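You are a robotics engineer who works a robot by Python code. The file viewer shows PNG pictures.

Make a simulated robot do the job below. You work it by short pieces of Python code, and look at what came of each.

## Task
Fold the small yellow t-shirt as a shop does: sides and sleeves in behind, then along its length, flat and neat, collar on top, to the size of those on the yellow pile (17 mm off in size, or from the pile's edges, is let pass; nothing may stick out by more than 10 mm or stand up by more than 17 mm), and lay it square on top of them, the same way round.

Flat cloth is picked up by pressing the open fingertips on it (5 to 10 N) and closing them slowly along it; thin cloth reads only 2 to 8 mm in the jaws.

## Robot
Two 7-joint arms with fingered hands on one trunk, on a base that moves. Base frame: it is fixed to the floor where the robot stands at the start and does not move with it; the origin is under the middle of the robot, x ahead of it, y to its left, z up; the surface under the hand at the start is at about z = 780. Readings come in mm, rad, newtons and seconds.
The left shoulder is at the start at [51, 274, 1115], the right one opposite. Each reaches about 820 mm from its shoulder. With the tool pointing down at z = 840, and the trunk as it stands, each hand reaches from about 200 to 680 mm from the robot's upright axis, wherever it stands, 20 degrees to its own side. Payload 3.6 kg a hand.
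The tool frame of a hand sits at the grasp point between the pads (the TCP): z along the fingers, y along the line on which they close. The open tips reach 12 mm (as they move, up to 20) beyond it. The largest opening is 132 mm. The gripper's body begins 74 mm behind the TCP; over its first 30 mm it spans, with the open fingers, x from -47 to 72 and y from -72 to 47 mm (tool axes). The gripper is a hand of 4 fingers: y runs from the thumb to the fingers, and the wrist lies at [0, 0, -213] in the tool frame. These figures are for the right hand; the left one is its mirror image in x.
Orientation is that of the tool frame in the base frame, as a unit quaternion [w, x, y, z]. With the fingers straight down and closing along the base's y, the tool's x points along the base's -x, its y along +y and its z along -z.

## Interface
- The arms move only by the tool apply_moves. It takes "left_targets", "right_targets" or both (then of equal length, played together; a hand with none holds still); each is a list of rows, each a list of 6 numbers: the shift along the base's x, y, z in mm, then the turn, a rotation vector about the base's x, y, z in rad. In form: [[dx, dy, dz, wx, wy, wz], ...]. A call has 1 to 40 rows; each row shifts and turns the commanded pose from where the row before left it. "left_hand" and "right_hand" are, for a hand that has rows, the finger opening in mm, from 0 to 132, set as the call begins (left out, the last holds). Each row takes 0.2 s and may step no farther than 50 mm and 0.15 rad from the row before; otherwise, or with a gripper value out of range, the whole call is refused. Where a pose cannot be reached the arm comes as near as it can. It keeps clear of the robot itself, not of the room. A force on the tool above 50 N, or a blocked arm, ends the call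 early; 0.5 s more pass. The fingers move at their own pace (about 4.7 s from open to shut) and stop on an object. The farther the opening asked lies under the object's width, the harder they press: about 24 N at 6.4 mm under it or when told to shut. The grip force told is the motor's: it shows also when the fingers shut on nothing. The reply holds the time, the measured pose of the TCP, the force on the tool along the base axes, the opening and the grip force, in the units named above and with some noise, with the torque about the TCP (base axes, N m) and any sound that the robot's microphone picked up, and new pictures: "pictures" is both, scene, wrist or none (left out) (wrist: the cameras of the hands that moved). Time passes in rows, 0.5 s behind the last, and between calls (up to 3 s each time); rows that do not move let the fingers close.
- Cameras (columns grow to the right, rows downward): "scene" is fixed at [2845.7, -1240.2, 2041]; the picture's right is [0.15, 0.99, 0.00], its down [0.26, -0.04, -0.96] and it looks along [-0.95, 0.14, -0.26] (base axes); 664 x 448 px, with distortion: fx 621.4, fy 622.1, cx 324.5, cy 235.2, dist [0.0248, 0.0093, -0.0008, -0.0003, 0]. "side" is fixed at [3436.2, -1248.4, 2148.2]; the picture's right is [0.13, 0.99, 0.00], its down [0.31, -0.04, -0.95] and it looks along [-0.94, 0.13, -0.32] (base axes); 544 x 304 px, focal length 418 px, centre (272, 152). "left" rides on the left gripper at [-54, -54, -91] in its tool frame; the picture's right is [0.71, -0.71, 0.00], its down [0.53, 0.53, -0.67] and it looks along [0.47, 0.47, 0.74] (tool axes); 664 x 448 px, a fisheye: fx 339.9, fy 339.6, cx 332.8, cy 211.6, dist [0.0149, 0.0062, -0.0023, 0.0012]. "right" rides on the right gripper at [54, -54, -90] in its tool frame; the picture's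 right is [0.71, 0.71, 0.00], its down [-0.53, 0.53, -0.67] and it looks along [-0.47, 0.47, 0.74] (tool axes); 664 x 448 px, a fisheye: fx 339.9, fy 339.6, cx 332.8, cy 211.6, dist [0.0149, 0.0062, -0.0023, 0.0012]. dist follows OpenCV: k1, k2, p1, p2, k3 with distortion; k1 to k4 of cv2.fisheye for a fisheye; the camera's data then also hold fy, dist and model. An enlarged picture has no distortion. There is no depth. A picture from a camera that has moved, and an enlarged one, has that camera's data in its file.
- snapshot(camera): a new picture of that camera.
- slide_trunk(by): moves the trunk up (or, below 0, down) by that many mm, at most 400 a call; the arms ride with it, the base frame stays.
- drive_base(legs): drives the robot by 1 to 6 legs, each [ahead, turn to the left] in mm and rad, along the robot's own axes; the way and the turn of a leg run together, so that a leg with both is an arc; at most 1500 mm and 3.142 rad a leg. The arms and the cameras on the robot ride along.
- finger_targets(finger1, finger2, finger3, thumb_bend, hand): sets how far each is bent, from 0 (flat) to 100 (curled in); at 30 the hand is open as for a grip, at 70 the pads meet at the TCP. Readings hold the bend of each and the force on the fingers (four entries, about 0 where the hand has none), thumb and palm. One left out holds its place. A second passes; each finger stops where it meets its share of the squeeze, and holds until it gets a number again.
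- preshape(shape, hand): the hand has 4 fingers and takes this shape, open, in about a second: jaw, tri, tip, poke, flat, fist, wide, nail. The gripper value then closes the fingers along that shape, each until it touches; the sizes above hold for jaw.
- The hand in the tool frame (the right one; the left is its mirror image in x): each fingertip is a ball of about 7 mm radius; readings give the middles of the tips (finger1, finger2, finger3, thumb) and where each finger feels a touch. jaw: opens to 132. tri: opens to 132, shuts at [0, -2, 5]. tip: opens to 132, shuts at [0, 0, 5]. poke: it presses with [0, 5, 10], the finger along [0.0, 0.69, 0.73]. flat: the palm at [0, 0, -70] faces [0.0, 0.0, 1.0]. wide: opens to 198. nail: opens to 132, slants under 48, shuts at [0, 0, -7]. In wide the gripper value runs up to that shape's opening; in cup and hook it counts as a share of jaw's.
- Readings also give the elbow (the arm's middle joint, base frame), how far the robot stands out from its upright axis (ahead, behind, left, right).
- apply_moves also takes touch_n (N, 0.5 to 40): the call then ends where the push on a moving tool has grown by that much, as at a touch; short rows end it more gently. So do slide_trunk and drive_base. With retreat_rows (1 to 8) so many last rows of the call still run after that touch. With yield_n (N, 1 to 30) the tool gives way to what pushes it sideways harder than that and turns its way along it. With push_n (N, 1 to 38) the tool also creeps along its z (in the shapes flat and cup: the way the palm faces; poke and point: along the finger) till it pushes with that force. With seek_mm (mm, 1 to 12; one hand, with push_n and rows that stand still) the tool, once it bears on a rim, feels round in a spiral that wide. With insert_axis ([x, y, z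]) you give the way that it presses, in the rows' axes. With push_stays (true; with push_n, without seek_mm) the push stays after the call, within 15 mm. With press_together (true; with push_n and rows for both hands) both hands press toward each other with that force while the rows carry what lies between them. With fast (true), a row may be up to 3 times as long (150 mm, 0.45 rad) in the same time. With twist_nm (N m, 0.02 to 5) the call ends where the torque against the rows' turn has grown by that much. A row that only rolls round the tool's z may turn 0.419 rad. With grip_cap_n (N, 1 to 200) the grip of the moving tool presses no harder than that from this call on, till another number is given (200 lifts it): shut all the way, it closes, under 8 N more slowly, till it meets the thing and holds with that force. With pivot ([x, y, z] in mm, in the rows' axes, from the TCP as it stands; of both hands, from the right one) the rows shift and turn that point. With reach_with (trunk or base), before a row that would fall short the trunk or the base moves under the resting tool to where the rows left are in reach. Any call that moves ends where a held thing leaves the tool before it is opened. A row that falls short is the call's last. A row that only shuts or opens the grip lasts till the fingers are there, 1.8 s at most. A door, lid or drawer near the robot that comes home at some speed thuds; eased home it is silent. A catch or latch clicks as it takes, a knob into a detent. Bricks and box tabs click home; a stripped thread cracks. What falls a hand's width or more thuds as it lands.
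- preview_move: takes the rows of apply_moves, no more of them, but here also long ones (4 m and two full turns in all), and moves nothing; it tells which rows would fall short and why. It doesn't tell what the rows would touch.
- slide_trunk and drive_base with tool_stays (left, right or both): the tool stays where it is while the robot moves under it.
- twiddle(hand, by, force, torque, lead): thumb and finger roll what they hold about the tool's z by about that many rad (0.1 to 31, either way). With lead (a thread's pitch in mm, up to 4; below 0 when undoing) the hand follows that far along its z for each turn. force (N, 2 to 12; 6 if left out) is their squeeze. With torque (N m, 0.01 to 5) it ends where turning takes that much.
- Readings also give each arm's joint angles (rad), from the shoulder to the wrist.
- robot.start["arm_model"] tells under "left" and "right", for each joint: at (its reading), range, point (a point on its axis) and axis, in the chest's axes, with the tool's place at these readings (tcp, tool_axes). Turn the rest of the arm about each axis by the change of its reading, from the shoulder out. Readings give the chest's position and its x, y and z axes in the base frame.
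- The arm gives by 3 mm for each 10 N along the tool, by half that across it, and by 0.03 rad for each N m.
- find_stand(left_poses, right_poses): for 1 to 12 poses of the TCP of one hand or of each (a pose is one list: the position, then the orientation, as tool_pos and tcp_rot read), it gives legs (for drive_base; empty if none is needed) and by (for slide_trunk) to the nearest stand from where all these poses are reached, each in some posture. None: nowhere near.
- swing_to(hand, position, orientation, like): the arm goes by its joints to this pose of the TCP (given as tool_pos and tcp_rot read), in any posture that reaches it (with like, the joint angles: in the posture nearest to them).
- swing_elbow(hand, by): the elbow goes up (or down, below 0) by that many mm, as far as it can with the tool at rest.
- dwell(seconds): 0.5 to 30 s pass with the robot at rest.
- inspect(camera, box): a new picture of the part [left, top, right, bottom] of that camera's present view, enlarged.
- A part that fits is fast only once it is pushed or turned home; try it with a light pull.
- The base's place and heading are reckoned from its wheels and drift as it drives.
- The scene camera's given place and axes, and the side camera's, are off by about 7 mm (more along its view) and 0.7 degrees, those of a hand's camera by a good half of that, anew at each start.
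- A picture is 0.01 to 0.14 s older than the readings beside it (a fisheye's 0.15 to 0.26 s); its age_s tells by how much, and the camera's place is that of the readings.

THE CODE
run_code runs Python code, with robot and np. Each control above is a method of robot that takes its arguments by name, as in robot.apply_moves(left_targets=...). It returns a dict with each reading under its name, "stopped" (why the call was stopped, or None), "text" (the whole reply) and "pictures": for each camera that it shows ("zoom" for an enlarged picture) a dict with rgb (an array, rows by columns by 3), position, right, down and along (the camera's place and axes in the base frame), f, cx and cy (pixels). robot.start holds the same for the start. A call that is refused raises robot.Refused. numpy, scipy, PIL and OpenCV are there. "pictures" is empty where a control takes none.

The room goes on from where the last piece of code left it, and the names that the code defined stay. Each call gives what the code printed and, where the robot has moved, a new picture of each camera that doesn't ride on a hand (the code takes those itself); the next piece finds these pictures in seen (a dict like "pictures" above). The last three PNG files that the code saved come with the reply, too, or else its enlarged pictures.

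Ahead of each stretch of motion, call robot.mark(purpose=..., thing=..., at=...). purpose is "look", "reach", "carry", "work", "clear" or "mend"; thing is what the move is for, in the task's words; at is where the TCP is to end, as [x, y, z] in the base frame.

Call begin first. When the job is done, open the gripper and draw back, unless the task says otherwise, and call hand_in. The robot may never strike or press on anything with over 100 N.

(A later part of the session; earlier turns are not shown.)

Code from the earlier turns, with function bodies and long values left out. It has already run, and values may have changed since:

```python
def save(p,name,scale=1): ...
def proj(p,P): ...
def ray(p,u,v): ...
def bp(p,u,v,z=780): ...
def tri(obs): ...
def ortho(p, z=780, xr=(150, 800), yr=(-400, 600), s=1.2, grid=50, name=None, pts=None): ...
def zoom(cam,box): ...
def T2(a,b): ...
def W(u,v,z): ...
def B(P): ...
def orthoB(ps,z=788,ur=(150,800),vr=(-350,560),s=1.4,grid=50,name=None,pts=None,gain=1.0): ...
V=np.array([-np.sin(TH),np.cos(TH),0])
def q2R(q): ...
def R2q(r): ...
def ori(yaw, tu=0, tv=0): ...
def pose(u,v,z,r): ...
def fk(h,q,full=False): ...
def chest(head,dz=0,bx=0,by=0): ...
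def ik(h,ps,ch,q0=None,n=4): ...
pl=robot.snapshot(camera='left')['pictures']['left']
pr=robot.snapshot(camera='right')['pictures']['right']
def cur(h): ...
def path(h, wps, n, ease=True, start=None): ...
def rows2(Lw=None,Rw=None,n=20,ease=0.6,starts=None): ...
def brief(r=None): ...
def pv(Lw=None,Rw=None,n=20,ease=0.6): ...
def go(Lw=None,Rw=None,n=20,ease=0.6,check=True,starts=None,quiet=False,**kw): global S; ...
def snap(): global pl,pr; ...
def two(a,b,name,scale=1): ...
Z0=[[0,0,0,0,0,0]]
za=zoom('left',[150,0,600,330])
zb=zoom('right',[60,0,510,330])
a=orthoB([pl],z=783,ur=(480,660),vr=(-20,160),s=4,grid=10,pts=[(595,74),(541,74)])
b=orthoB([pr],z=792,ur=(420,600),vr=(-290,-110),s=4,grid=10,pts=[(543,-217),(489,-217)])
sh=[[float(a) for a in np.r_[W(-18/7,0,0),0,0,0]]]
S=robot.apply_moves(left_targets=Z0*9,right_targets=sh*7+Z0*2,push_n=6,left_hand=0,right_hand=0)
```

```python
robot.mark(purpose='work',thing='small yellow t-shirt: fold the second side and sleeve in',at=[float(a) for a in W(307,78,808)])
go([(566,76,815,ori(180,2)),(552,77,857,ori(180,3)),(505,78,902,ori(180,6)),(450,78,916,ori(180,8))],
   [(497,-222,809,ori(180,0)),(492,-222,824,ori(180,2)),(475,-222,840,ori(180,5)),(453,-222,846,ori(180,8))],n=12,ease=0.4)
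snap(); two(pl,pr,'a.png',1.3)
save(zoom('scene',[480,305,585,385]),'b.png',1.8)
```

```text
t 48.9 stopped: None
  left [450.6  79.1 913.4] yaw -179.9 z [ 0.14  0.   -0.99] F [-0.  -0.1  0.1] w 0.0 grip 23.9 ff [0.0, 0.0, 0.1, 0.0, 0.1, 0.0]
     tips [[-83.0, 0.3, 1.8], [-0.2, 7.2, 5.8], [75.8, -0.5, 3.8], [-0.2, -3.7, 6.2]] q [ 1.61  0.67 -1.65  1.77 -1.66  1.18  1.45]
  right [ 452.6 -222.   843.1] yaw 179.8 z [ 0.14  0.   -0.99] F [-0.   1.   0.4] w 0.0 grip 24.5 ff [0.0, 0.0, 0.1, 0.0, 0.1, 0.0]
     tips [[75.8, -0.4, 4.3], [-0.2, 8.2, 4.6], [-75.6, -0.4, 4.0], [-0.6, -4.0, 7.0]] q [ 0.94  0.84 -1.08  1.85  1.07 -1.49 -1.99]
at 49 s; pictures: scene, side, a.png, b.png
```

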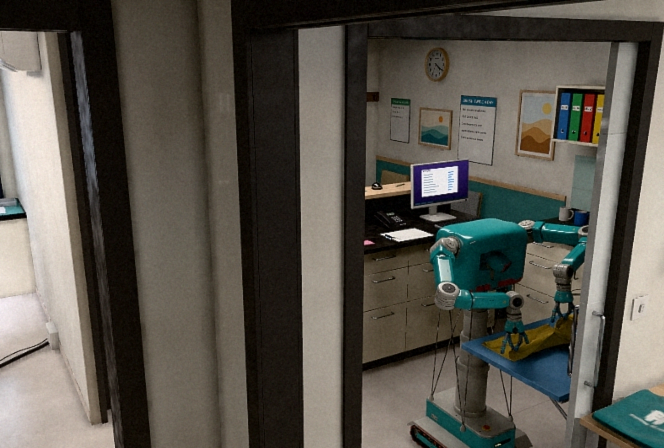

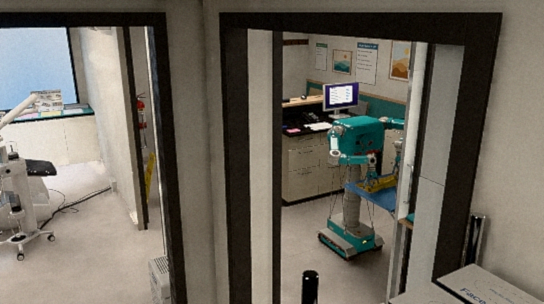

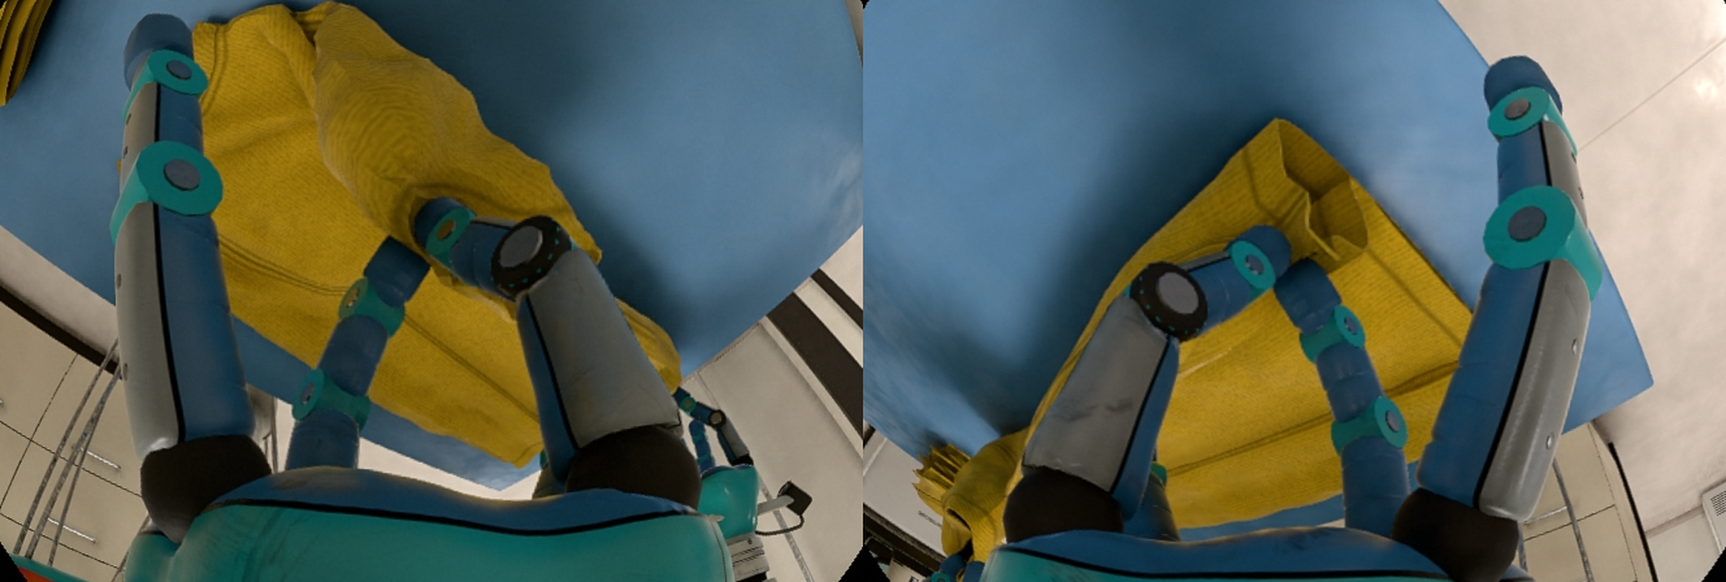

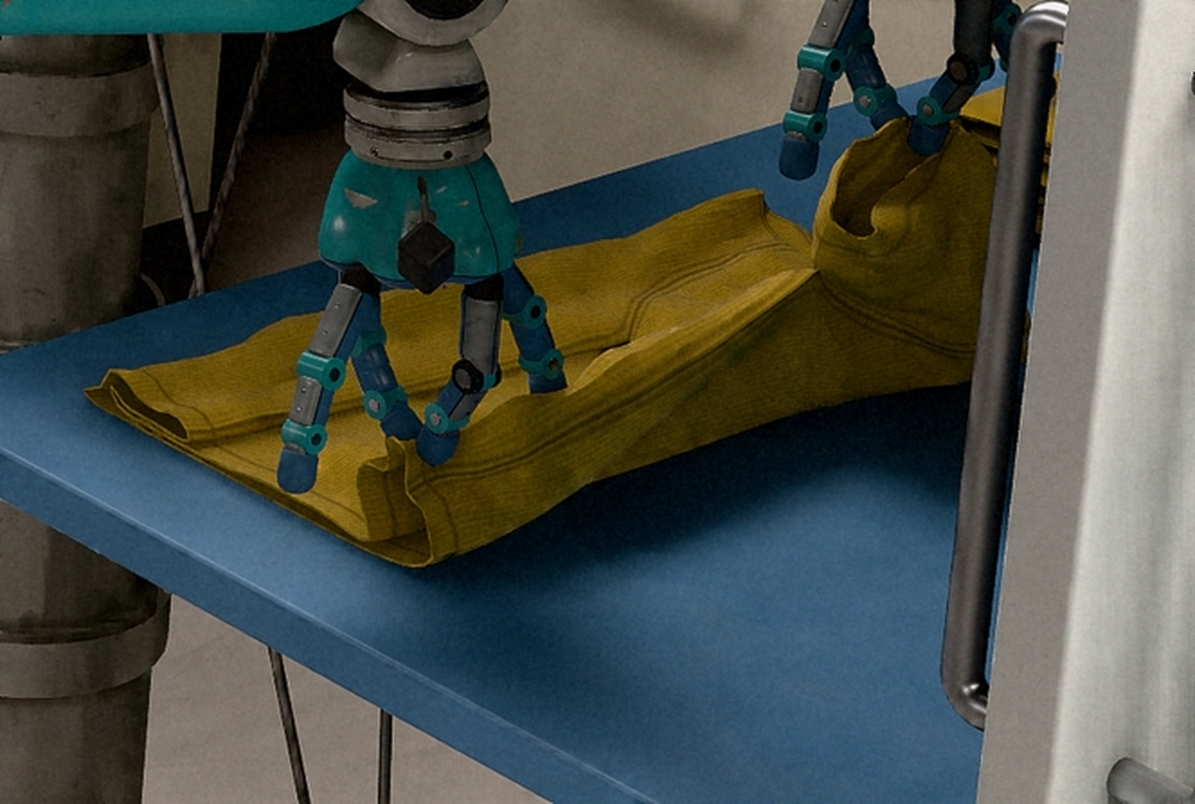

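```python
go([(385,79,900,ori(180,11)),(332,80,858,ori(180,14)),(305,80,822,ori(180,15))],
   [(425,-222,846,ori(180,10)),(398,-222,834,ori(180,13)),(383,-222,820,ori(180,15))],n=12,ease=0.5)
snap(); za=zoom('left',[330,0,664,300]); zb=zoom('right',[60,0,480,300])
a=orthoB([pl,za],z=784,ur=(220,520),vr=(-280,240),s=2.4,grid=25,name='a.png'); b=orthoB([pr,zb],z=793,ur=(220,520),vr=(-280,240),s=2.4,grid=25,name='b.png')
zs=zoom('scene',[475,305,580,380]); save(zs,'c.png',1.8)
```

```text
t 51.9 stopped: None
  left [304.5  78.7 822.6] yaw 180.0 z [ 0.26 -0.   -0.97] F [ 0.  -0.5  0. ] w 0.0 grip 23.6 ff [0.0, 0.0, 0.1, 0.0, 0.1, 0.1]
     tips [[-83.0, 0.3, 1.8], [-0.2, 7.2, 5.8], [75.8, -0.5, 3.8], [-0.2, -3.7, 6.2]] q [ 1.46  0.53 -1.85  2.22 -2.25  1.28  2.15]
  right [ 382.8 -222.3  820.5] yaw -179.9 z [ 0.26 -0.   -0.97] F [-0.4  1.1  0.9] w 0.0 grip 24.2 ff [0.1, 0.0, 0.0, 0.1, 0.0, 0.0]
     tips [[75.8, -0.4, 4.3], [-0.2, 8.2, 4.6], [-75.4, 0.0, 3.9], [-0.6, -4.0, 7.0]] q [ 0.8   0.9  -1.16  2.16  0.79 -1.49 -1.76]
at 53 s; pictures: scene, side, a.png, b.png, c.png
```

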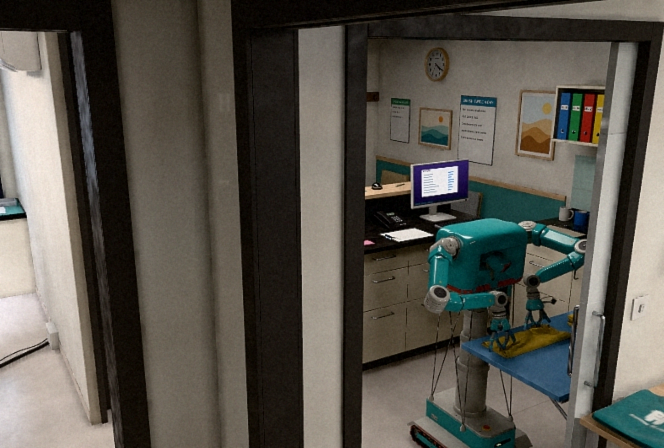

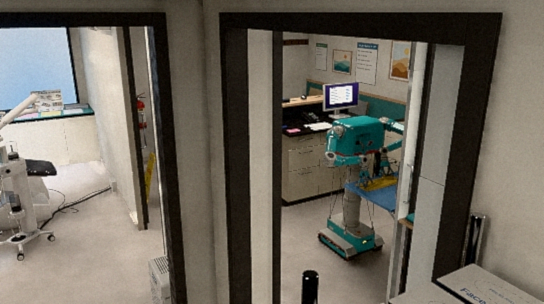

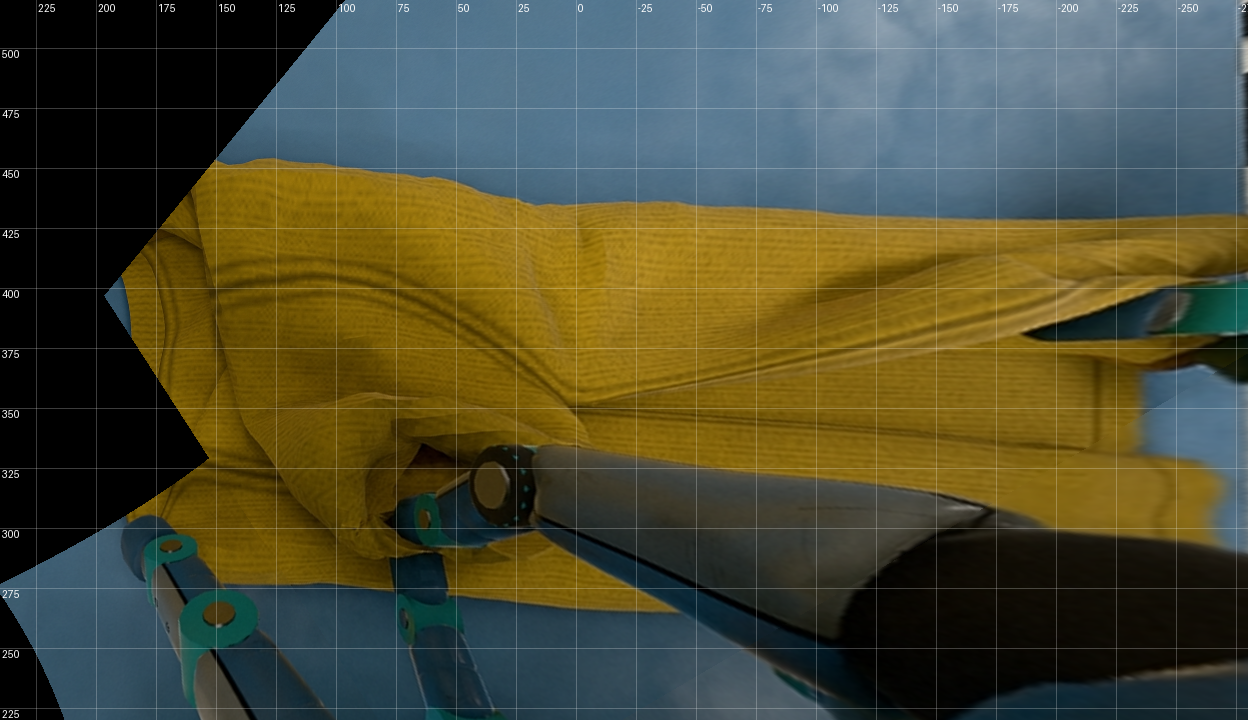

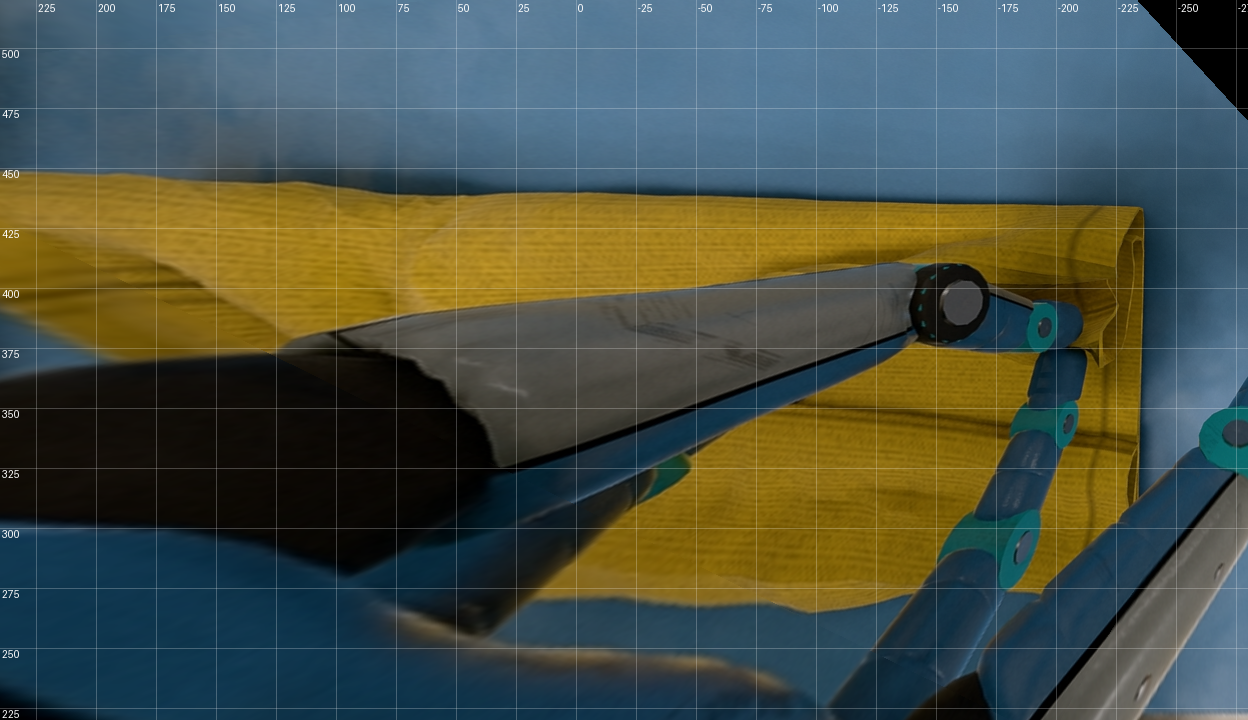

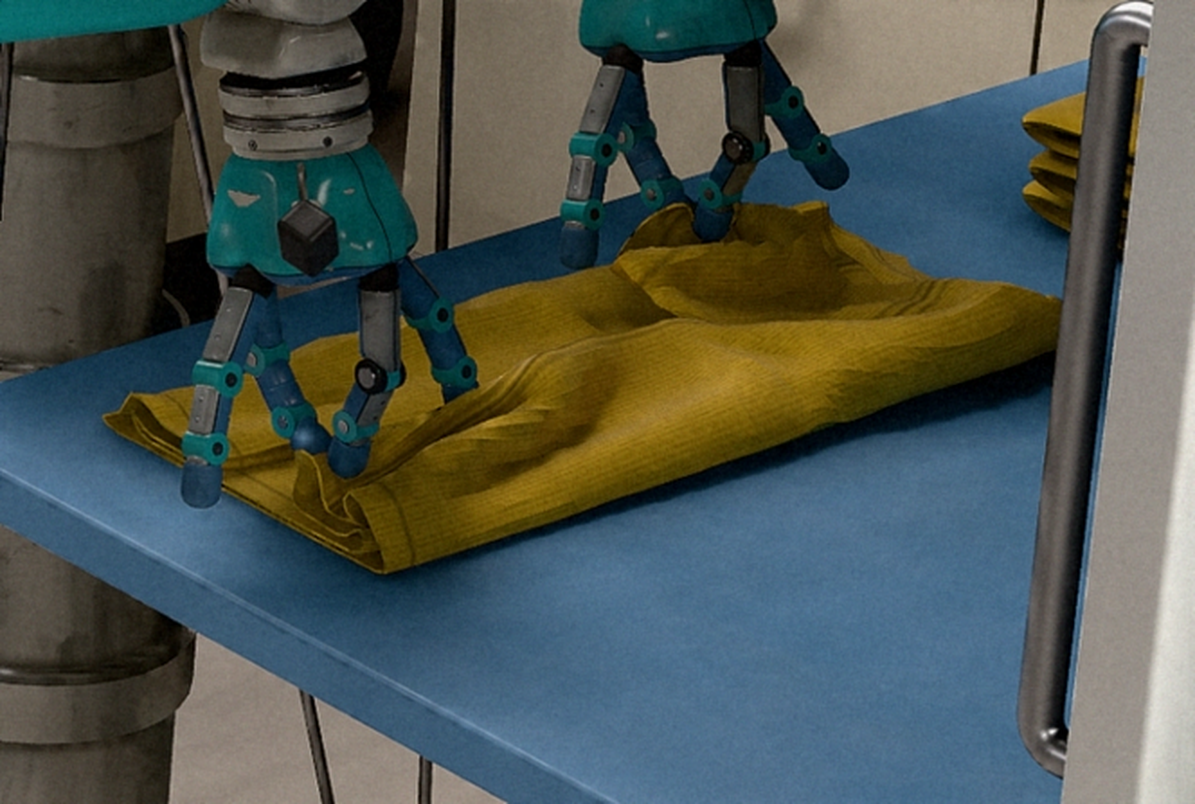

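```python
two(pl,pr,'a.png',1.35)
save(zoom('scene',[520,310,570,345]),'b.png',1.6)
save(zoom('scene',[480,328,530,362]),'c.png',1.6)
```

```text
at 53 s; pictures: a.png, b.png, c.png
```

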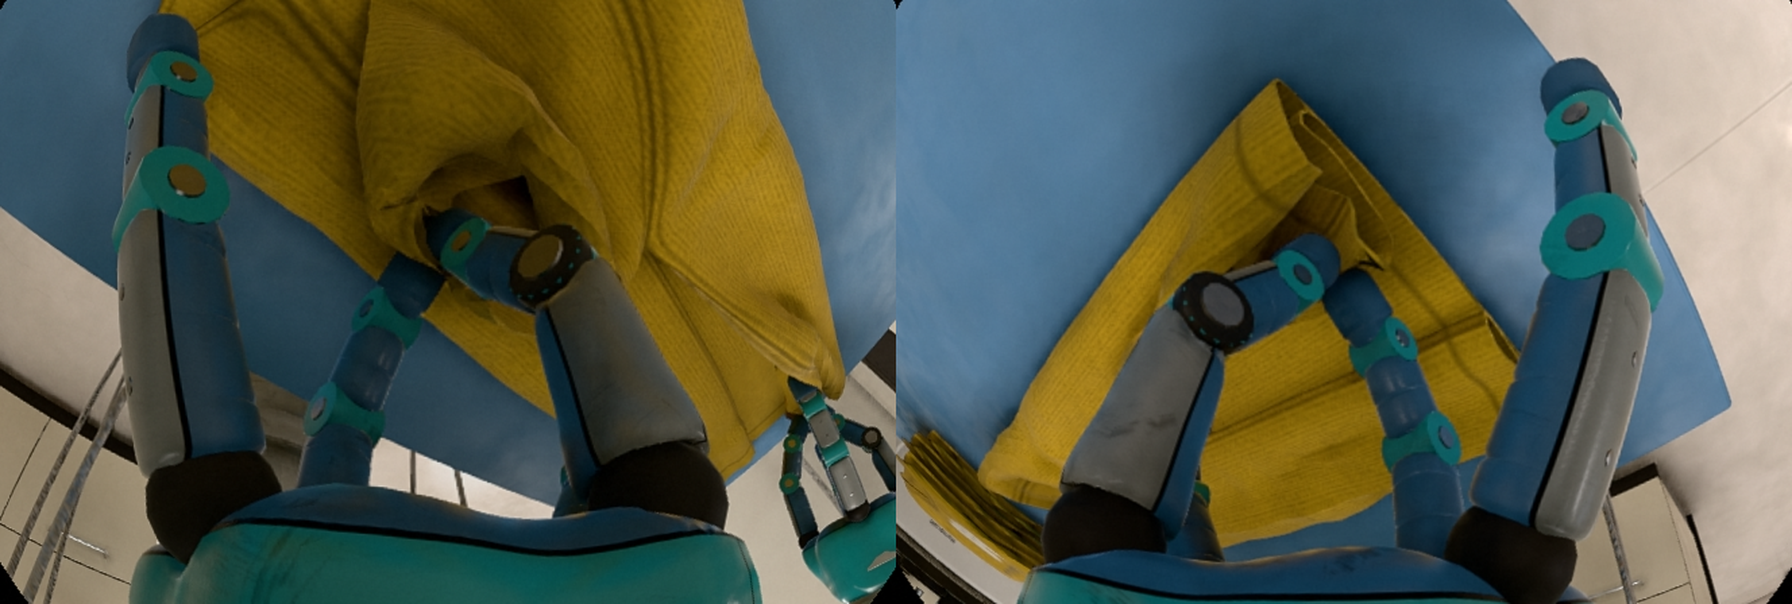

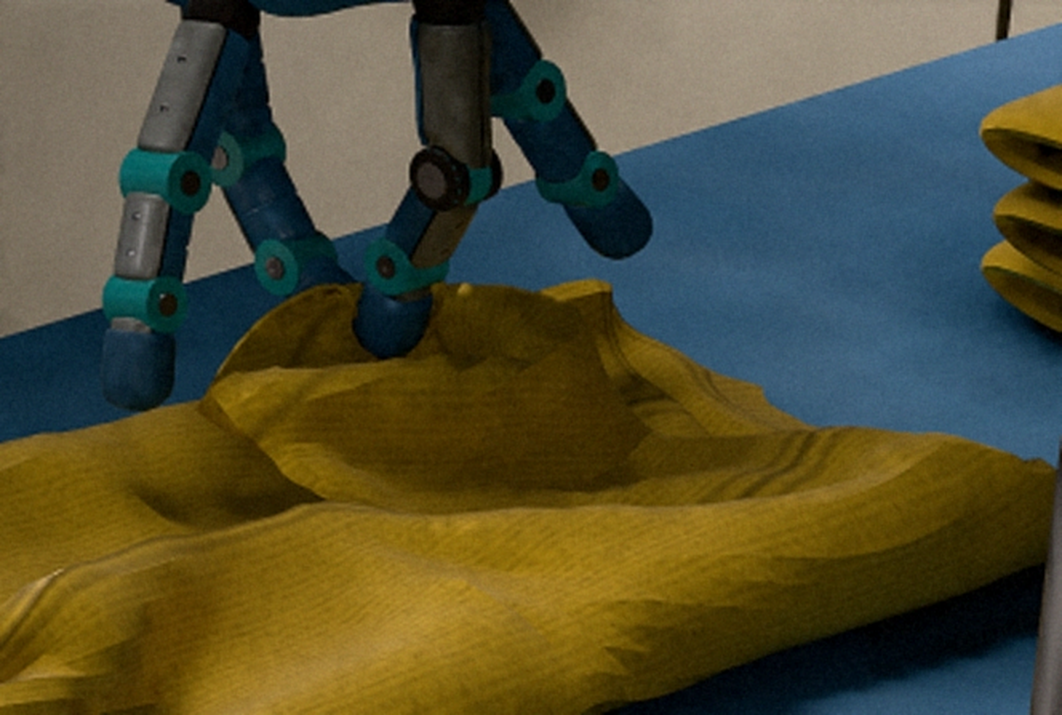

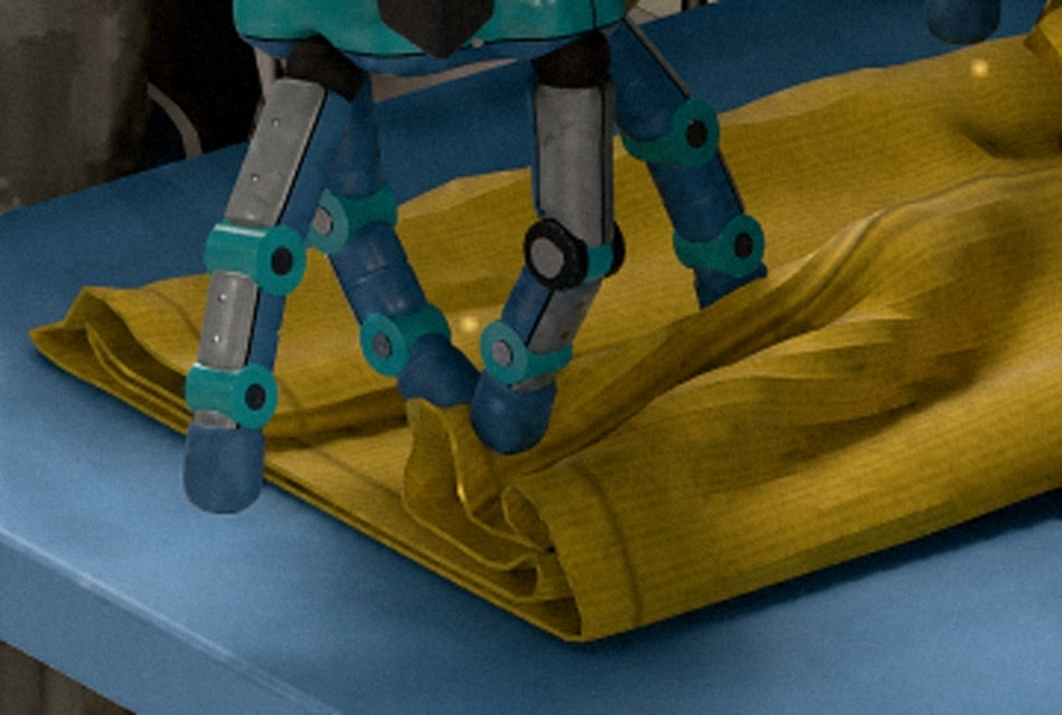

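```python
go([(289,82,810,ori(180,15))],[(358,-223,813,ori(180,15))],n=6,ease=0.5)
snap(); two(pl,pr,'a.png',1.35)
zs=zoom('scene',[475,305,580,380]); save(zs,'b.png',1.8)
save(zoom('scene',[480,328,530,362]),'c.png',1.6)
```

```text
t 54.2 stopped: None
  left [289.   82.6 809.3] yaw 179.8 z [ 0.26  0.01 -0.97] F [ 0.4 -0.4  0.1] w 0.0 grip 24.0 ff [0.1, 0.0, 0.0, 0.0, 0.0, 0.0]
     tips [[-83.0, 0.3, 1.8], [-0.2, 7.2, 5.8], [75.8, -0.5, 3.8], [-0.2, -3.7, 6.2]] q [ 1.42  0.51 -1.87  2.24 -2.31  1.31  2.2 ]
  right [ 358.  -222.1  812.2] yaw 180.0 z [ 0.25 -0.   -0.97] F [-0.1  1.3  0.6] w 0.0 grip 23.8 ff [0.1, 0.0, 0.0, 0.0, 0.1, 0.0]
     tips [[75.8, -0.4, 4.3], [-0.2, 8.2, 4.6], [-75.4, 0.0, 3.9], [-0.6, -4.0, 7.0]] q [ 0.76  0.91 -1.18  2.22  0.74 -1.5  -1.71]
at 58 s; pictures: scene, side, a.png, b.png, c.png
```

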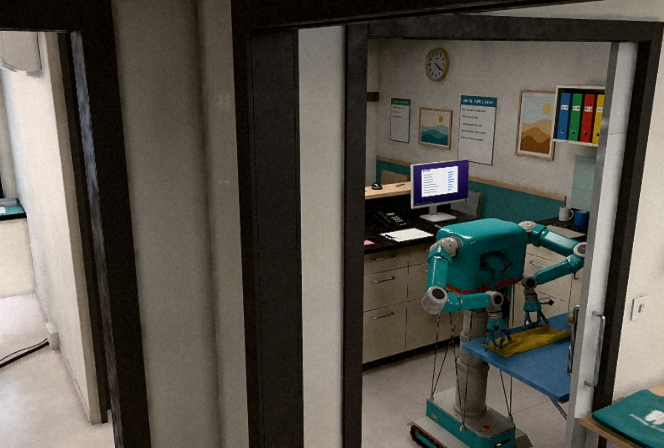

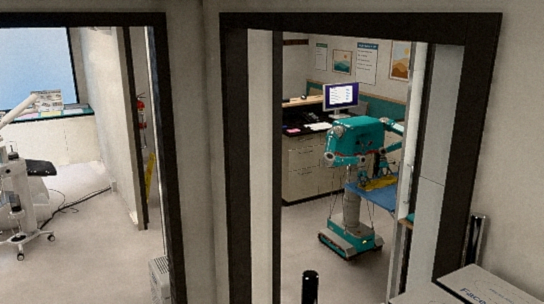

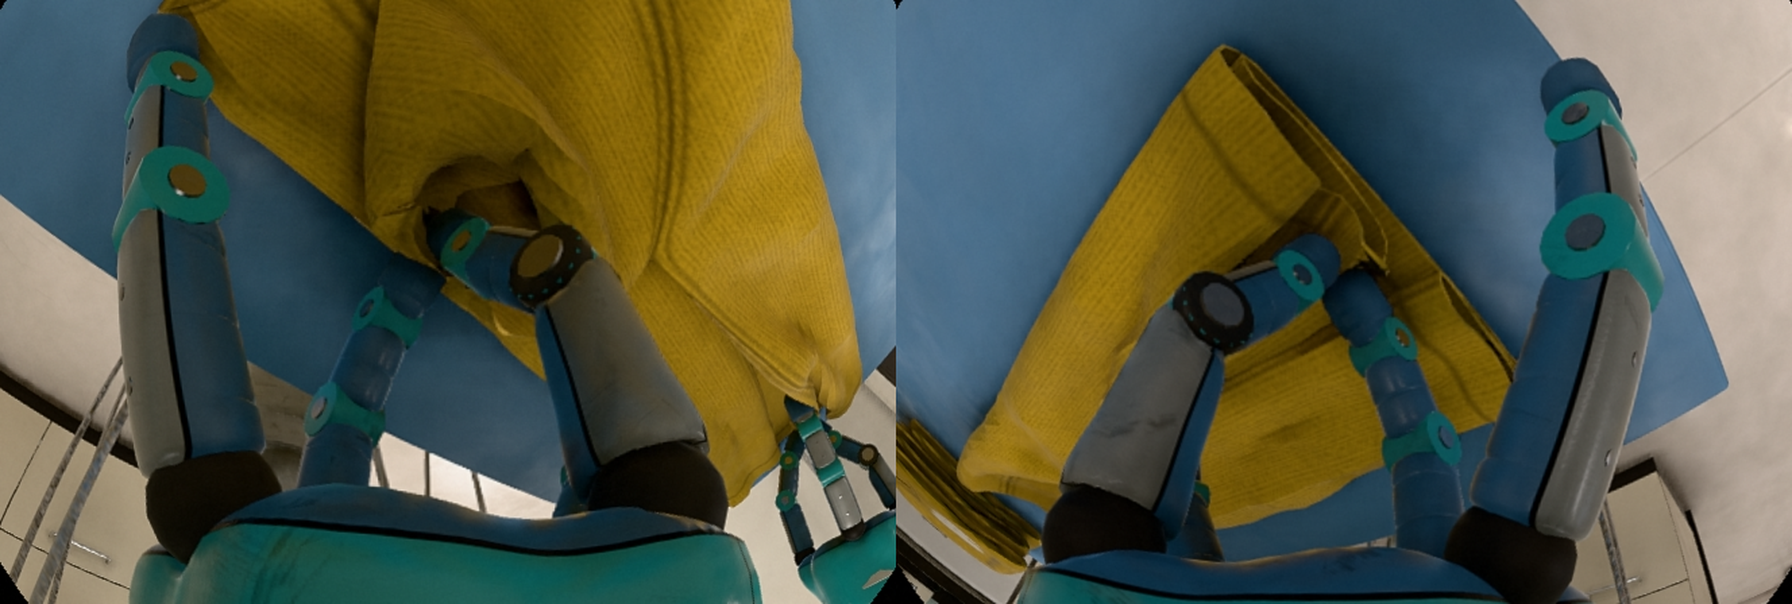

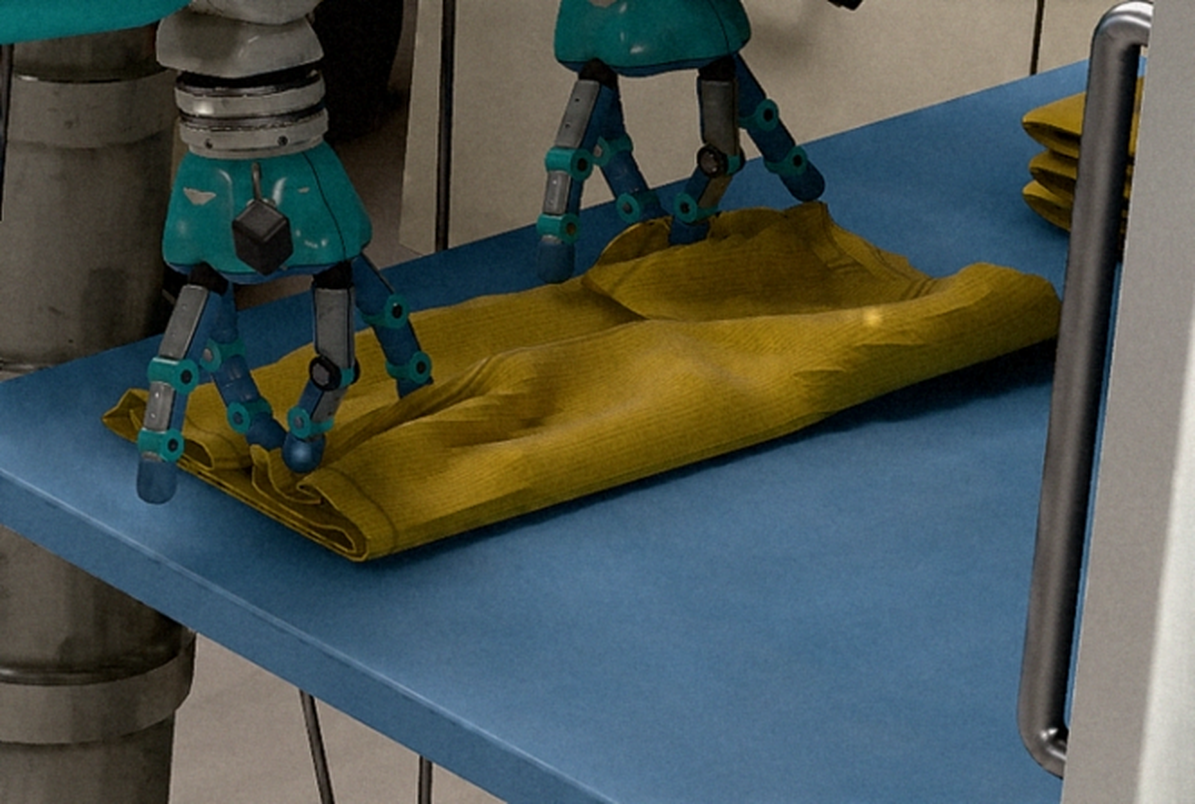

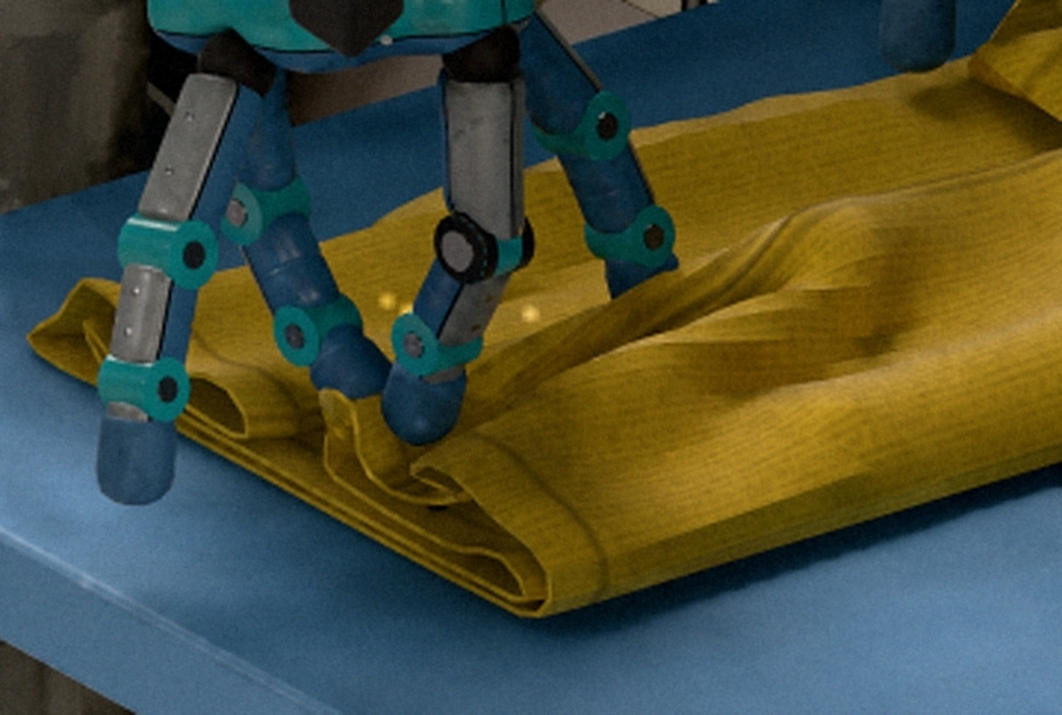

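```python
def tipW(h,i,r=None):
    r=r or S; return np.array(r[h+'_tool_pos'])+q2R(r[h+'_tcp_rot']).apply(r[h+'_fingertips'][i])
obs=[(tipW('right',0),(155,487)),(tipW('right',3),(301,456)),(tipW('left',2),(555,266)),(tipW('left',0),(810,187))]
for P,px in obs: print(B(P).round(1),(proj(zs,P)*1.8).round(1),px, (np.array(px)-proj(zs,P)*1.8).round(1))
print(zs['f'])
```

```text
[ 359.5 -297.9  808.2] [172.6 513. ] (155, 487) [-17.6 -26. ]
[ 363.7 -221.5  806.4] [313.3 479.8] (301, 456) [-12.3 -23.8]
[290.3   6.8 805.3] [563.1 306.2] (555, 266) [ -8.1 -40.2]
[289.4 165.6 808. ] [807.5 227.6] (810, 187) [  2.5 -40.6]
3710.3
at 58 s; pictures: none, as the robot has not moved
```

```python
def scz(box,frame='right'):
    z=zoom('scene',box); z=dict(z); k=z['f']/3710.3/1.8
    dx,dy=(-14,-25) if frame=='right' else (-3,-40)
    z['cx']+=dx*k; z['cy']+=dy*k; return z
robot.mark(purpose='mend',thing='small yellow t-shirt: roll the second fold back out to the pile\'s width',at=[float(a) for a in W(308,80,815)])
go([(312,81,845,ori(180,14)),(375,80,895,ori(180,12))],[(385,-222,832,ori(180,14)),(440,-222,848,ori(180,12))],n=8,ease=0.7)
zs=scz([475,305,580,380]); save(zs,'a.png',1.8)
save(zoom('scene',[480,325,530,362]),'c.png',1.6)
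snap(); two(pl,pr,'b.png',1.35)
```

```text
t 61.2 stopped: None
  left [375.1  80.  895.5] yaw -180.0 z [ 0.21 -0.   -0.98] F [-0.1 -0.4 -0.2] w 0.0 grip 23.6 ff [0.0, 0.0, 0.0, 0.0, 0.0, 0.0]
     tips [[-83.0, 0.3, 1.8], [-0.1, 5.9, 6.0], [75.8, -0.5, 3.8], [-0.2, -3.7, 6.2]] q [ 1.61  0.68 -1.71  2.09 -1.9   1.2   1.82]
  right [ 440.2 -222.   848.2] yaw -179.9 z [ 0.21  0.   -0.98] F [-0.1  1.4  0.8] w 0.0 grip 24.0 ff [0.1, 0.1, 0.0, 0.0, 0.0, 0.1]
     tips [[75.8, -0.4, 4.3], [-0.2, 8.2, 4.6], [-75.4, 0.0, 3.9], [-0.6, -4.0, 7.0]] q [ 0.92  0.87 -1.1   1.96  0.99 -1.47 -1.91]
at 61 s; pictures: scene, side, a.png, c.png, b.png
```

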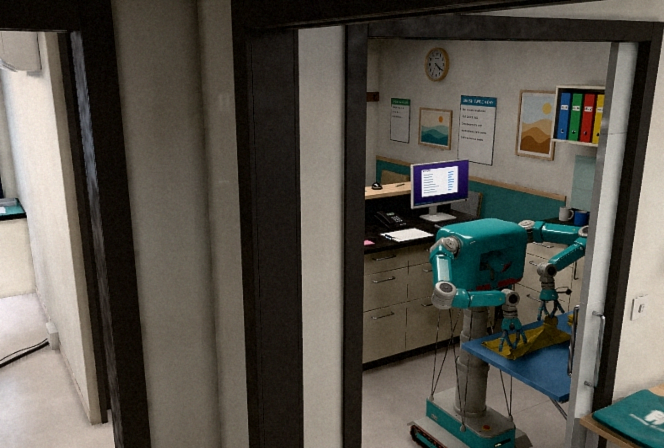

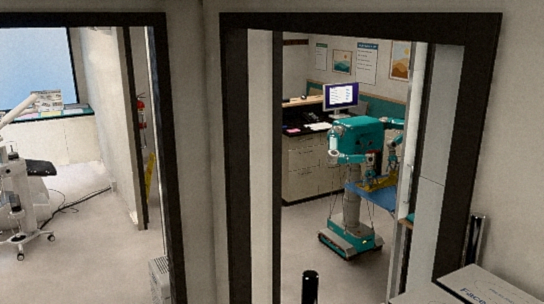

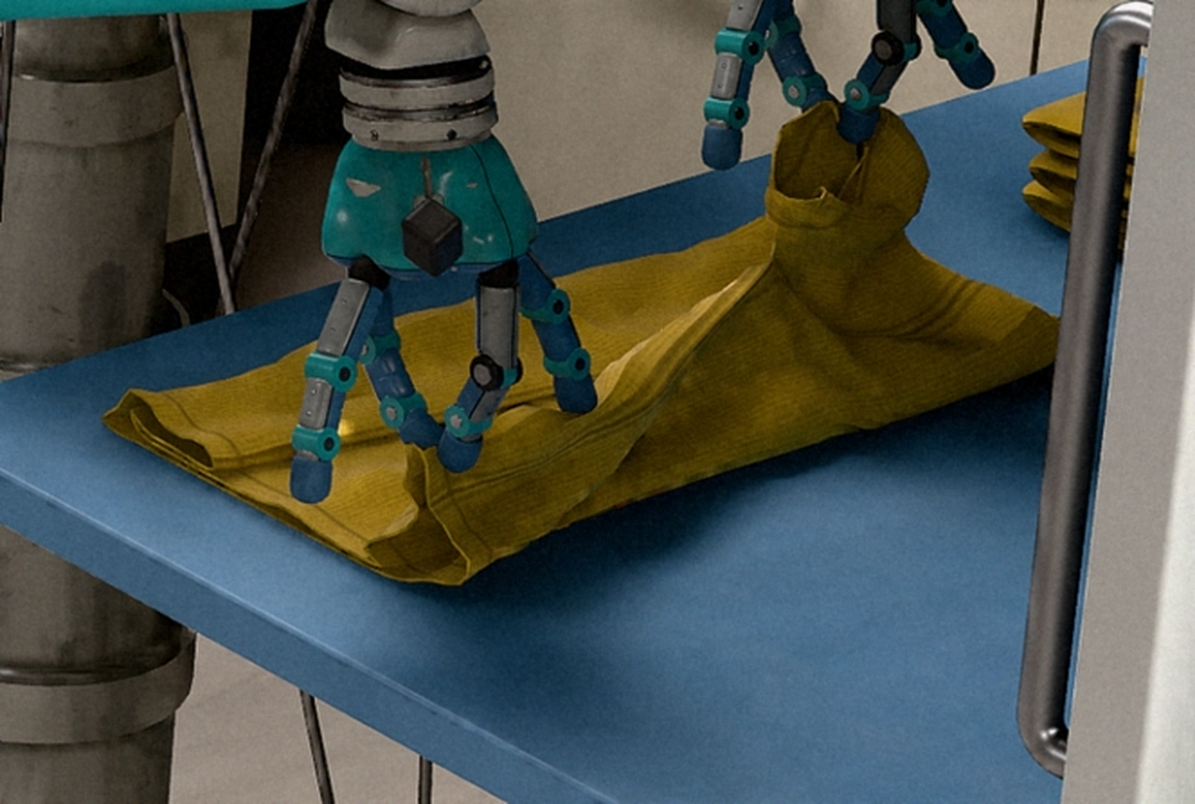

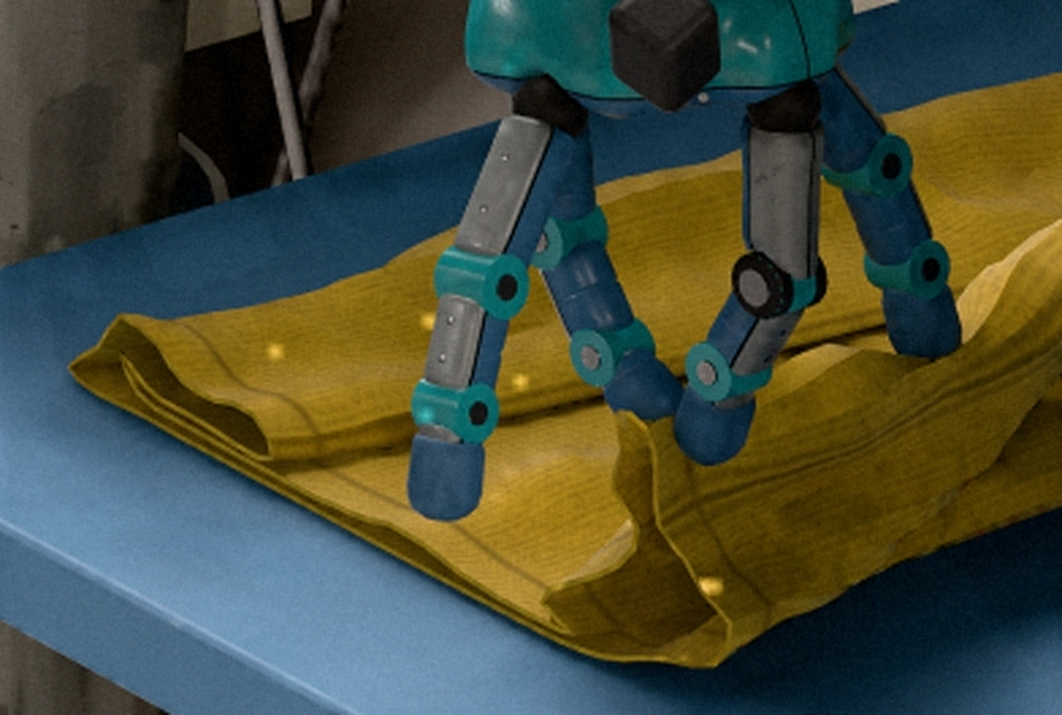

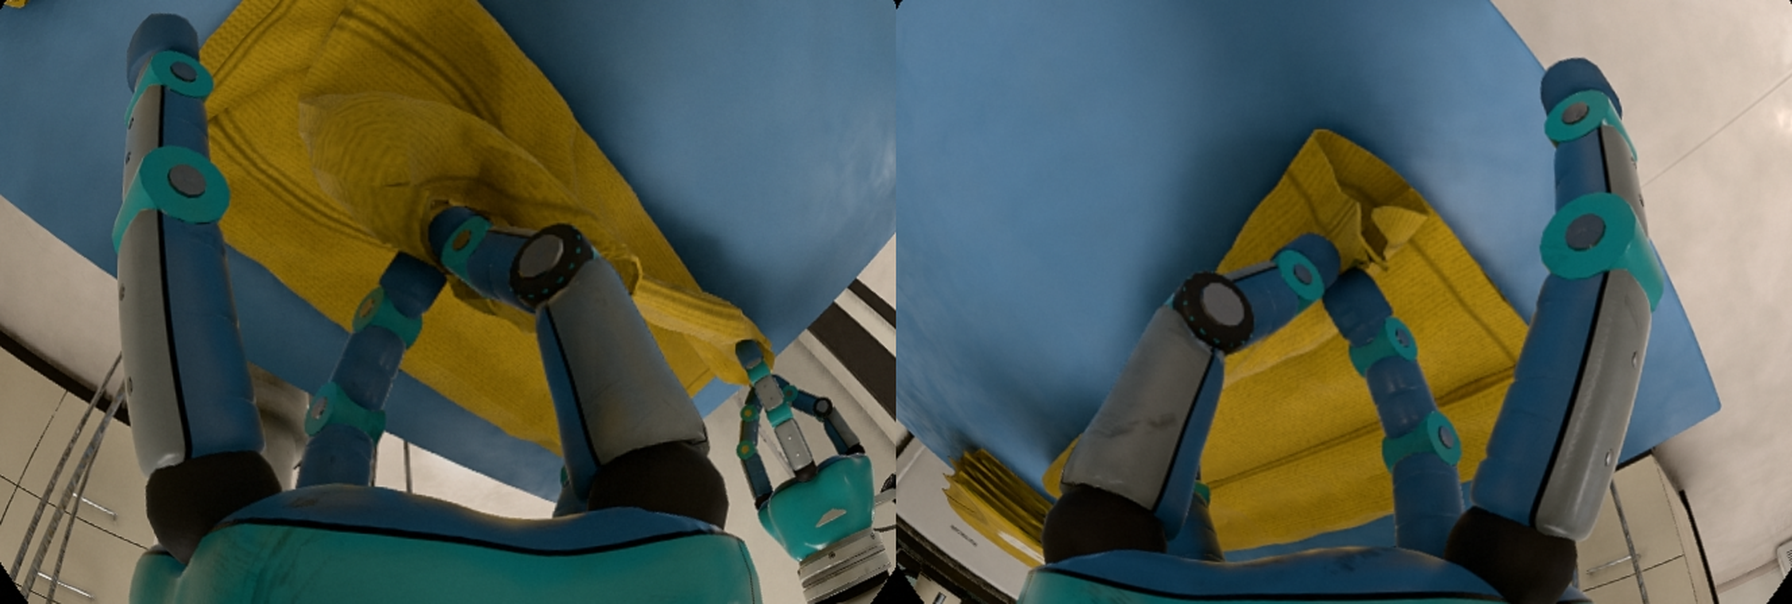

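```python
def bpv(p,px,v,sc=1):
    d=ray(p,px[0]/sc,px[1]/sc); o=np.asarray(p['position']); t=(v-o@V)/(d@V); return B(o+d*t)
zc=scz([480,325,530,362])
def curve(pts,v=-236):
    P=np.array([bpv(zc,q,v,1.6) for q in pts]); print(P[:,[0,2]].round(0).tolist(), 'len',np.linalg.norm(np.diff(P,axis=0),axis=1).sum().round(1))
curve([(68,370),(620,660),(715,668),(730,640),(715,605),(690,570),(660,525),(655,470),(650,425),(625,410)])
curve([(122,357),(275,462),(562,632),(545,598),(600,575),(637,545),(615,485),(618,415)])
orthoB([zs],z=787,ur=(220,520),vr=(-280,240),s=2.4,grid=25,name='a.png')
```

```text
[[264.0, 785.0], [440.0, 785.0], [468.0, 795.0], [471.0, 803.0], [466.0, 810.0], [458.0, 815.0], [448.0, 822.0], [446.0, 834.0], [443.0, 845.0], [436.0, 845.0]] len 274.9
[[281.0, 795.0], [332.0, 789.0], [423.0, 784.0], [417.0, 790.0], [432.0, 803.0], [442.0, 814.0], [434.0, 826.0], [434.0, 843.0]] len 216.5
at 61 s; pictures: a.png
```

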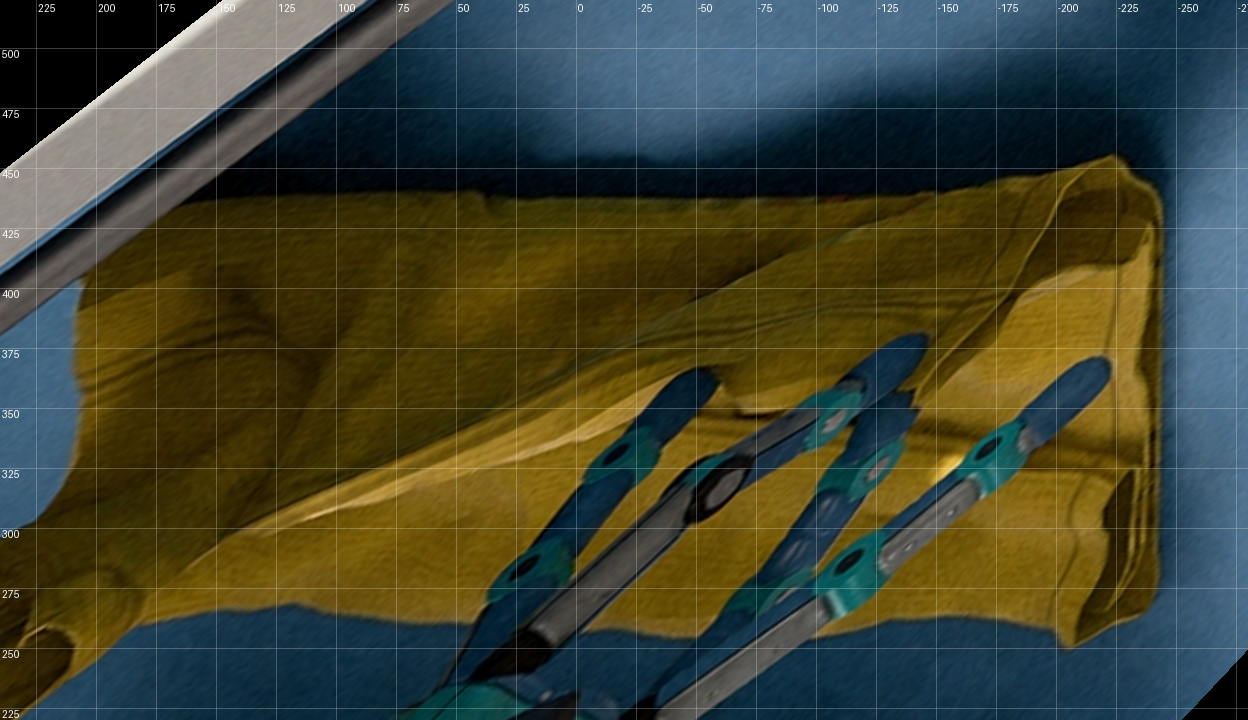

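```python
go([(362,80,888,ori(180,12)),(345,80,874,ori(180,13)),(324,80,848,ori(180,14)),(310,80,822,ori(180,15))],
   [(420,-222,864,ori(180,12)),(395,-222,866,ori(180,13)),(371,-222,849,ori(180,14)),(359,-222,826,ori(180,15))],n=11,ease=0.6)
zs=scz([475,305,580,380]); save(zs,'a.png',1.8)
zc=scz([480,325,530,362]); save(zc,'c.png',1.6)
orthoB([zs],z=787,ur=(220,520),vr=(-280,240),s=2.4,grid=25,name='b.png')
```

```text
t 63.8 stopped: None
  left [309.5  79.5 820.9] yaw -179.6 z [ 0.26 -0.   -0.97] F [-0.1 -0.4  0.1] w 0.0 grip 23.6 ff [0.0, 0.0, 0.1, 0.0, 0.0, 0.1]
     tips [[-83.0, 0.3, 1.8], [-0.1, 5.9, 6.0], [75.8, -0.5, 3.8], [-0.2, -3.7, 6.2]] q [ 1.46  0.54 -1.85  2.2  -2.24  1.26  2.14]
  right [ 358.7 -222.5  826.1] yaw 179.8 z [ 0.26 -0.   -0.97] F [-0.1  1.   0.7] w 0.0 grip 24.4 ff [0.1, 0.0, 0.0, 0.1, 0.1, 0.1]
     tips [[75.8, -0.4, 4.3], [-0.2, 8.2, 4.6], [-75.4, 0.0, 3.9], [-0.6, -4.0, 7.0]] q [ 0.79  0.92 -1.18  2.26  0.77 -1.52 -1.69]
at 66 s; pictures: scene, side, a.png, c.png, b.png
```

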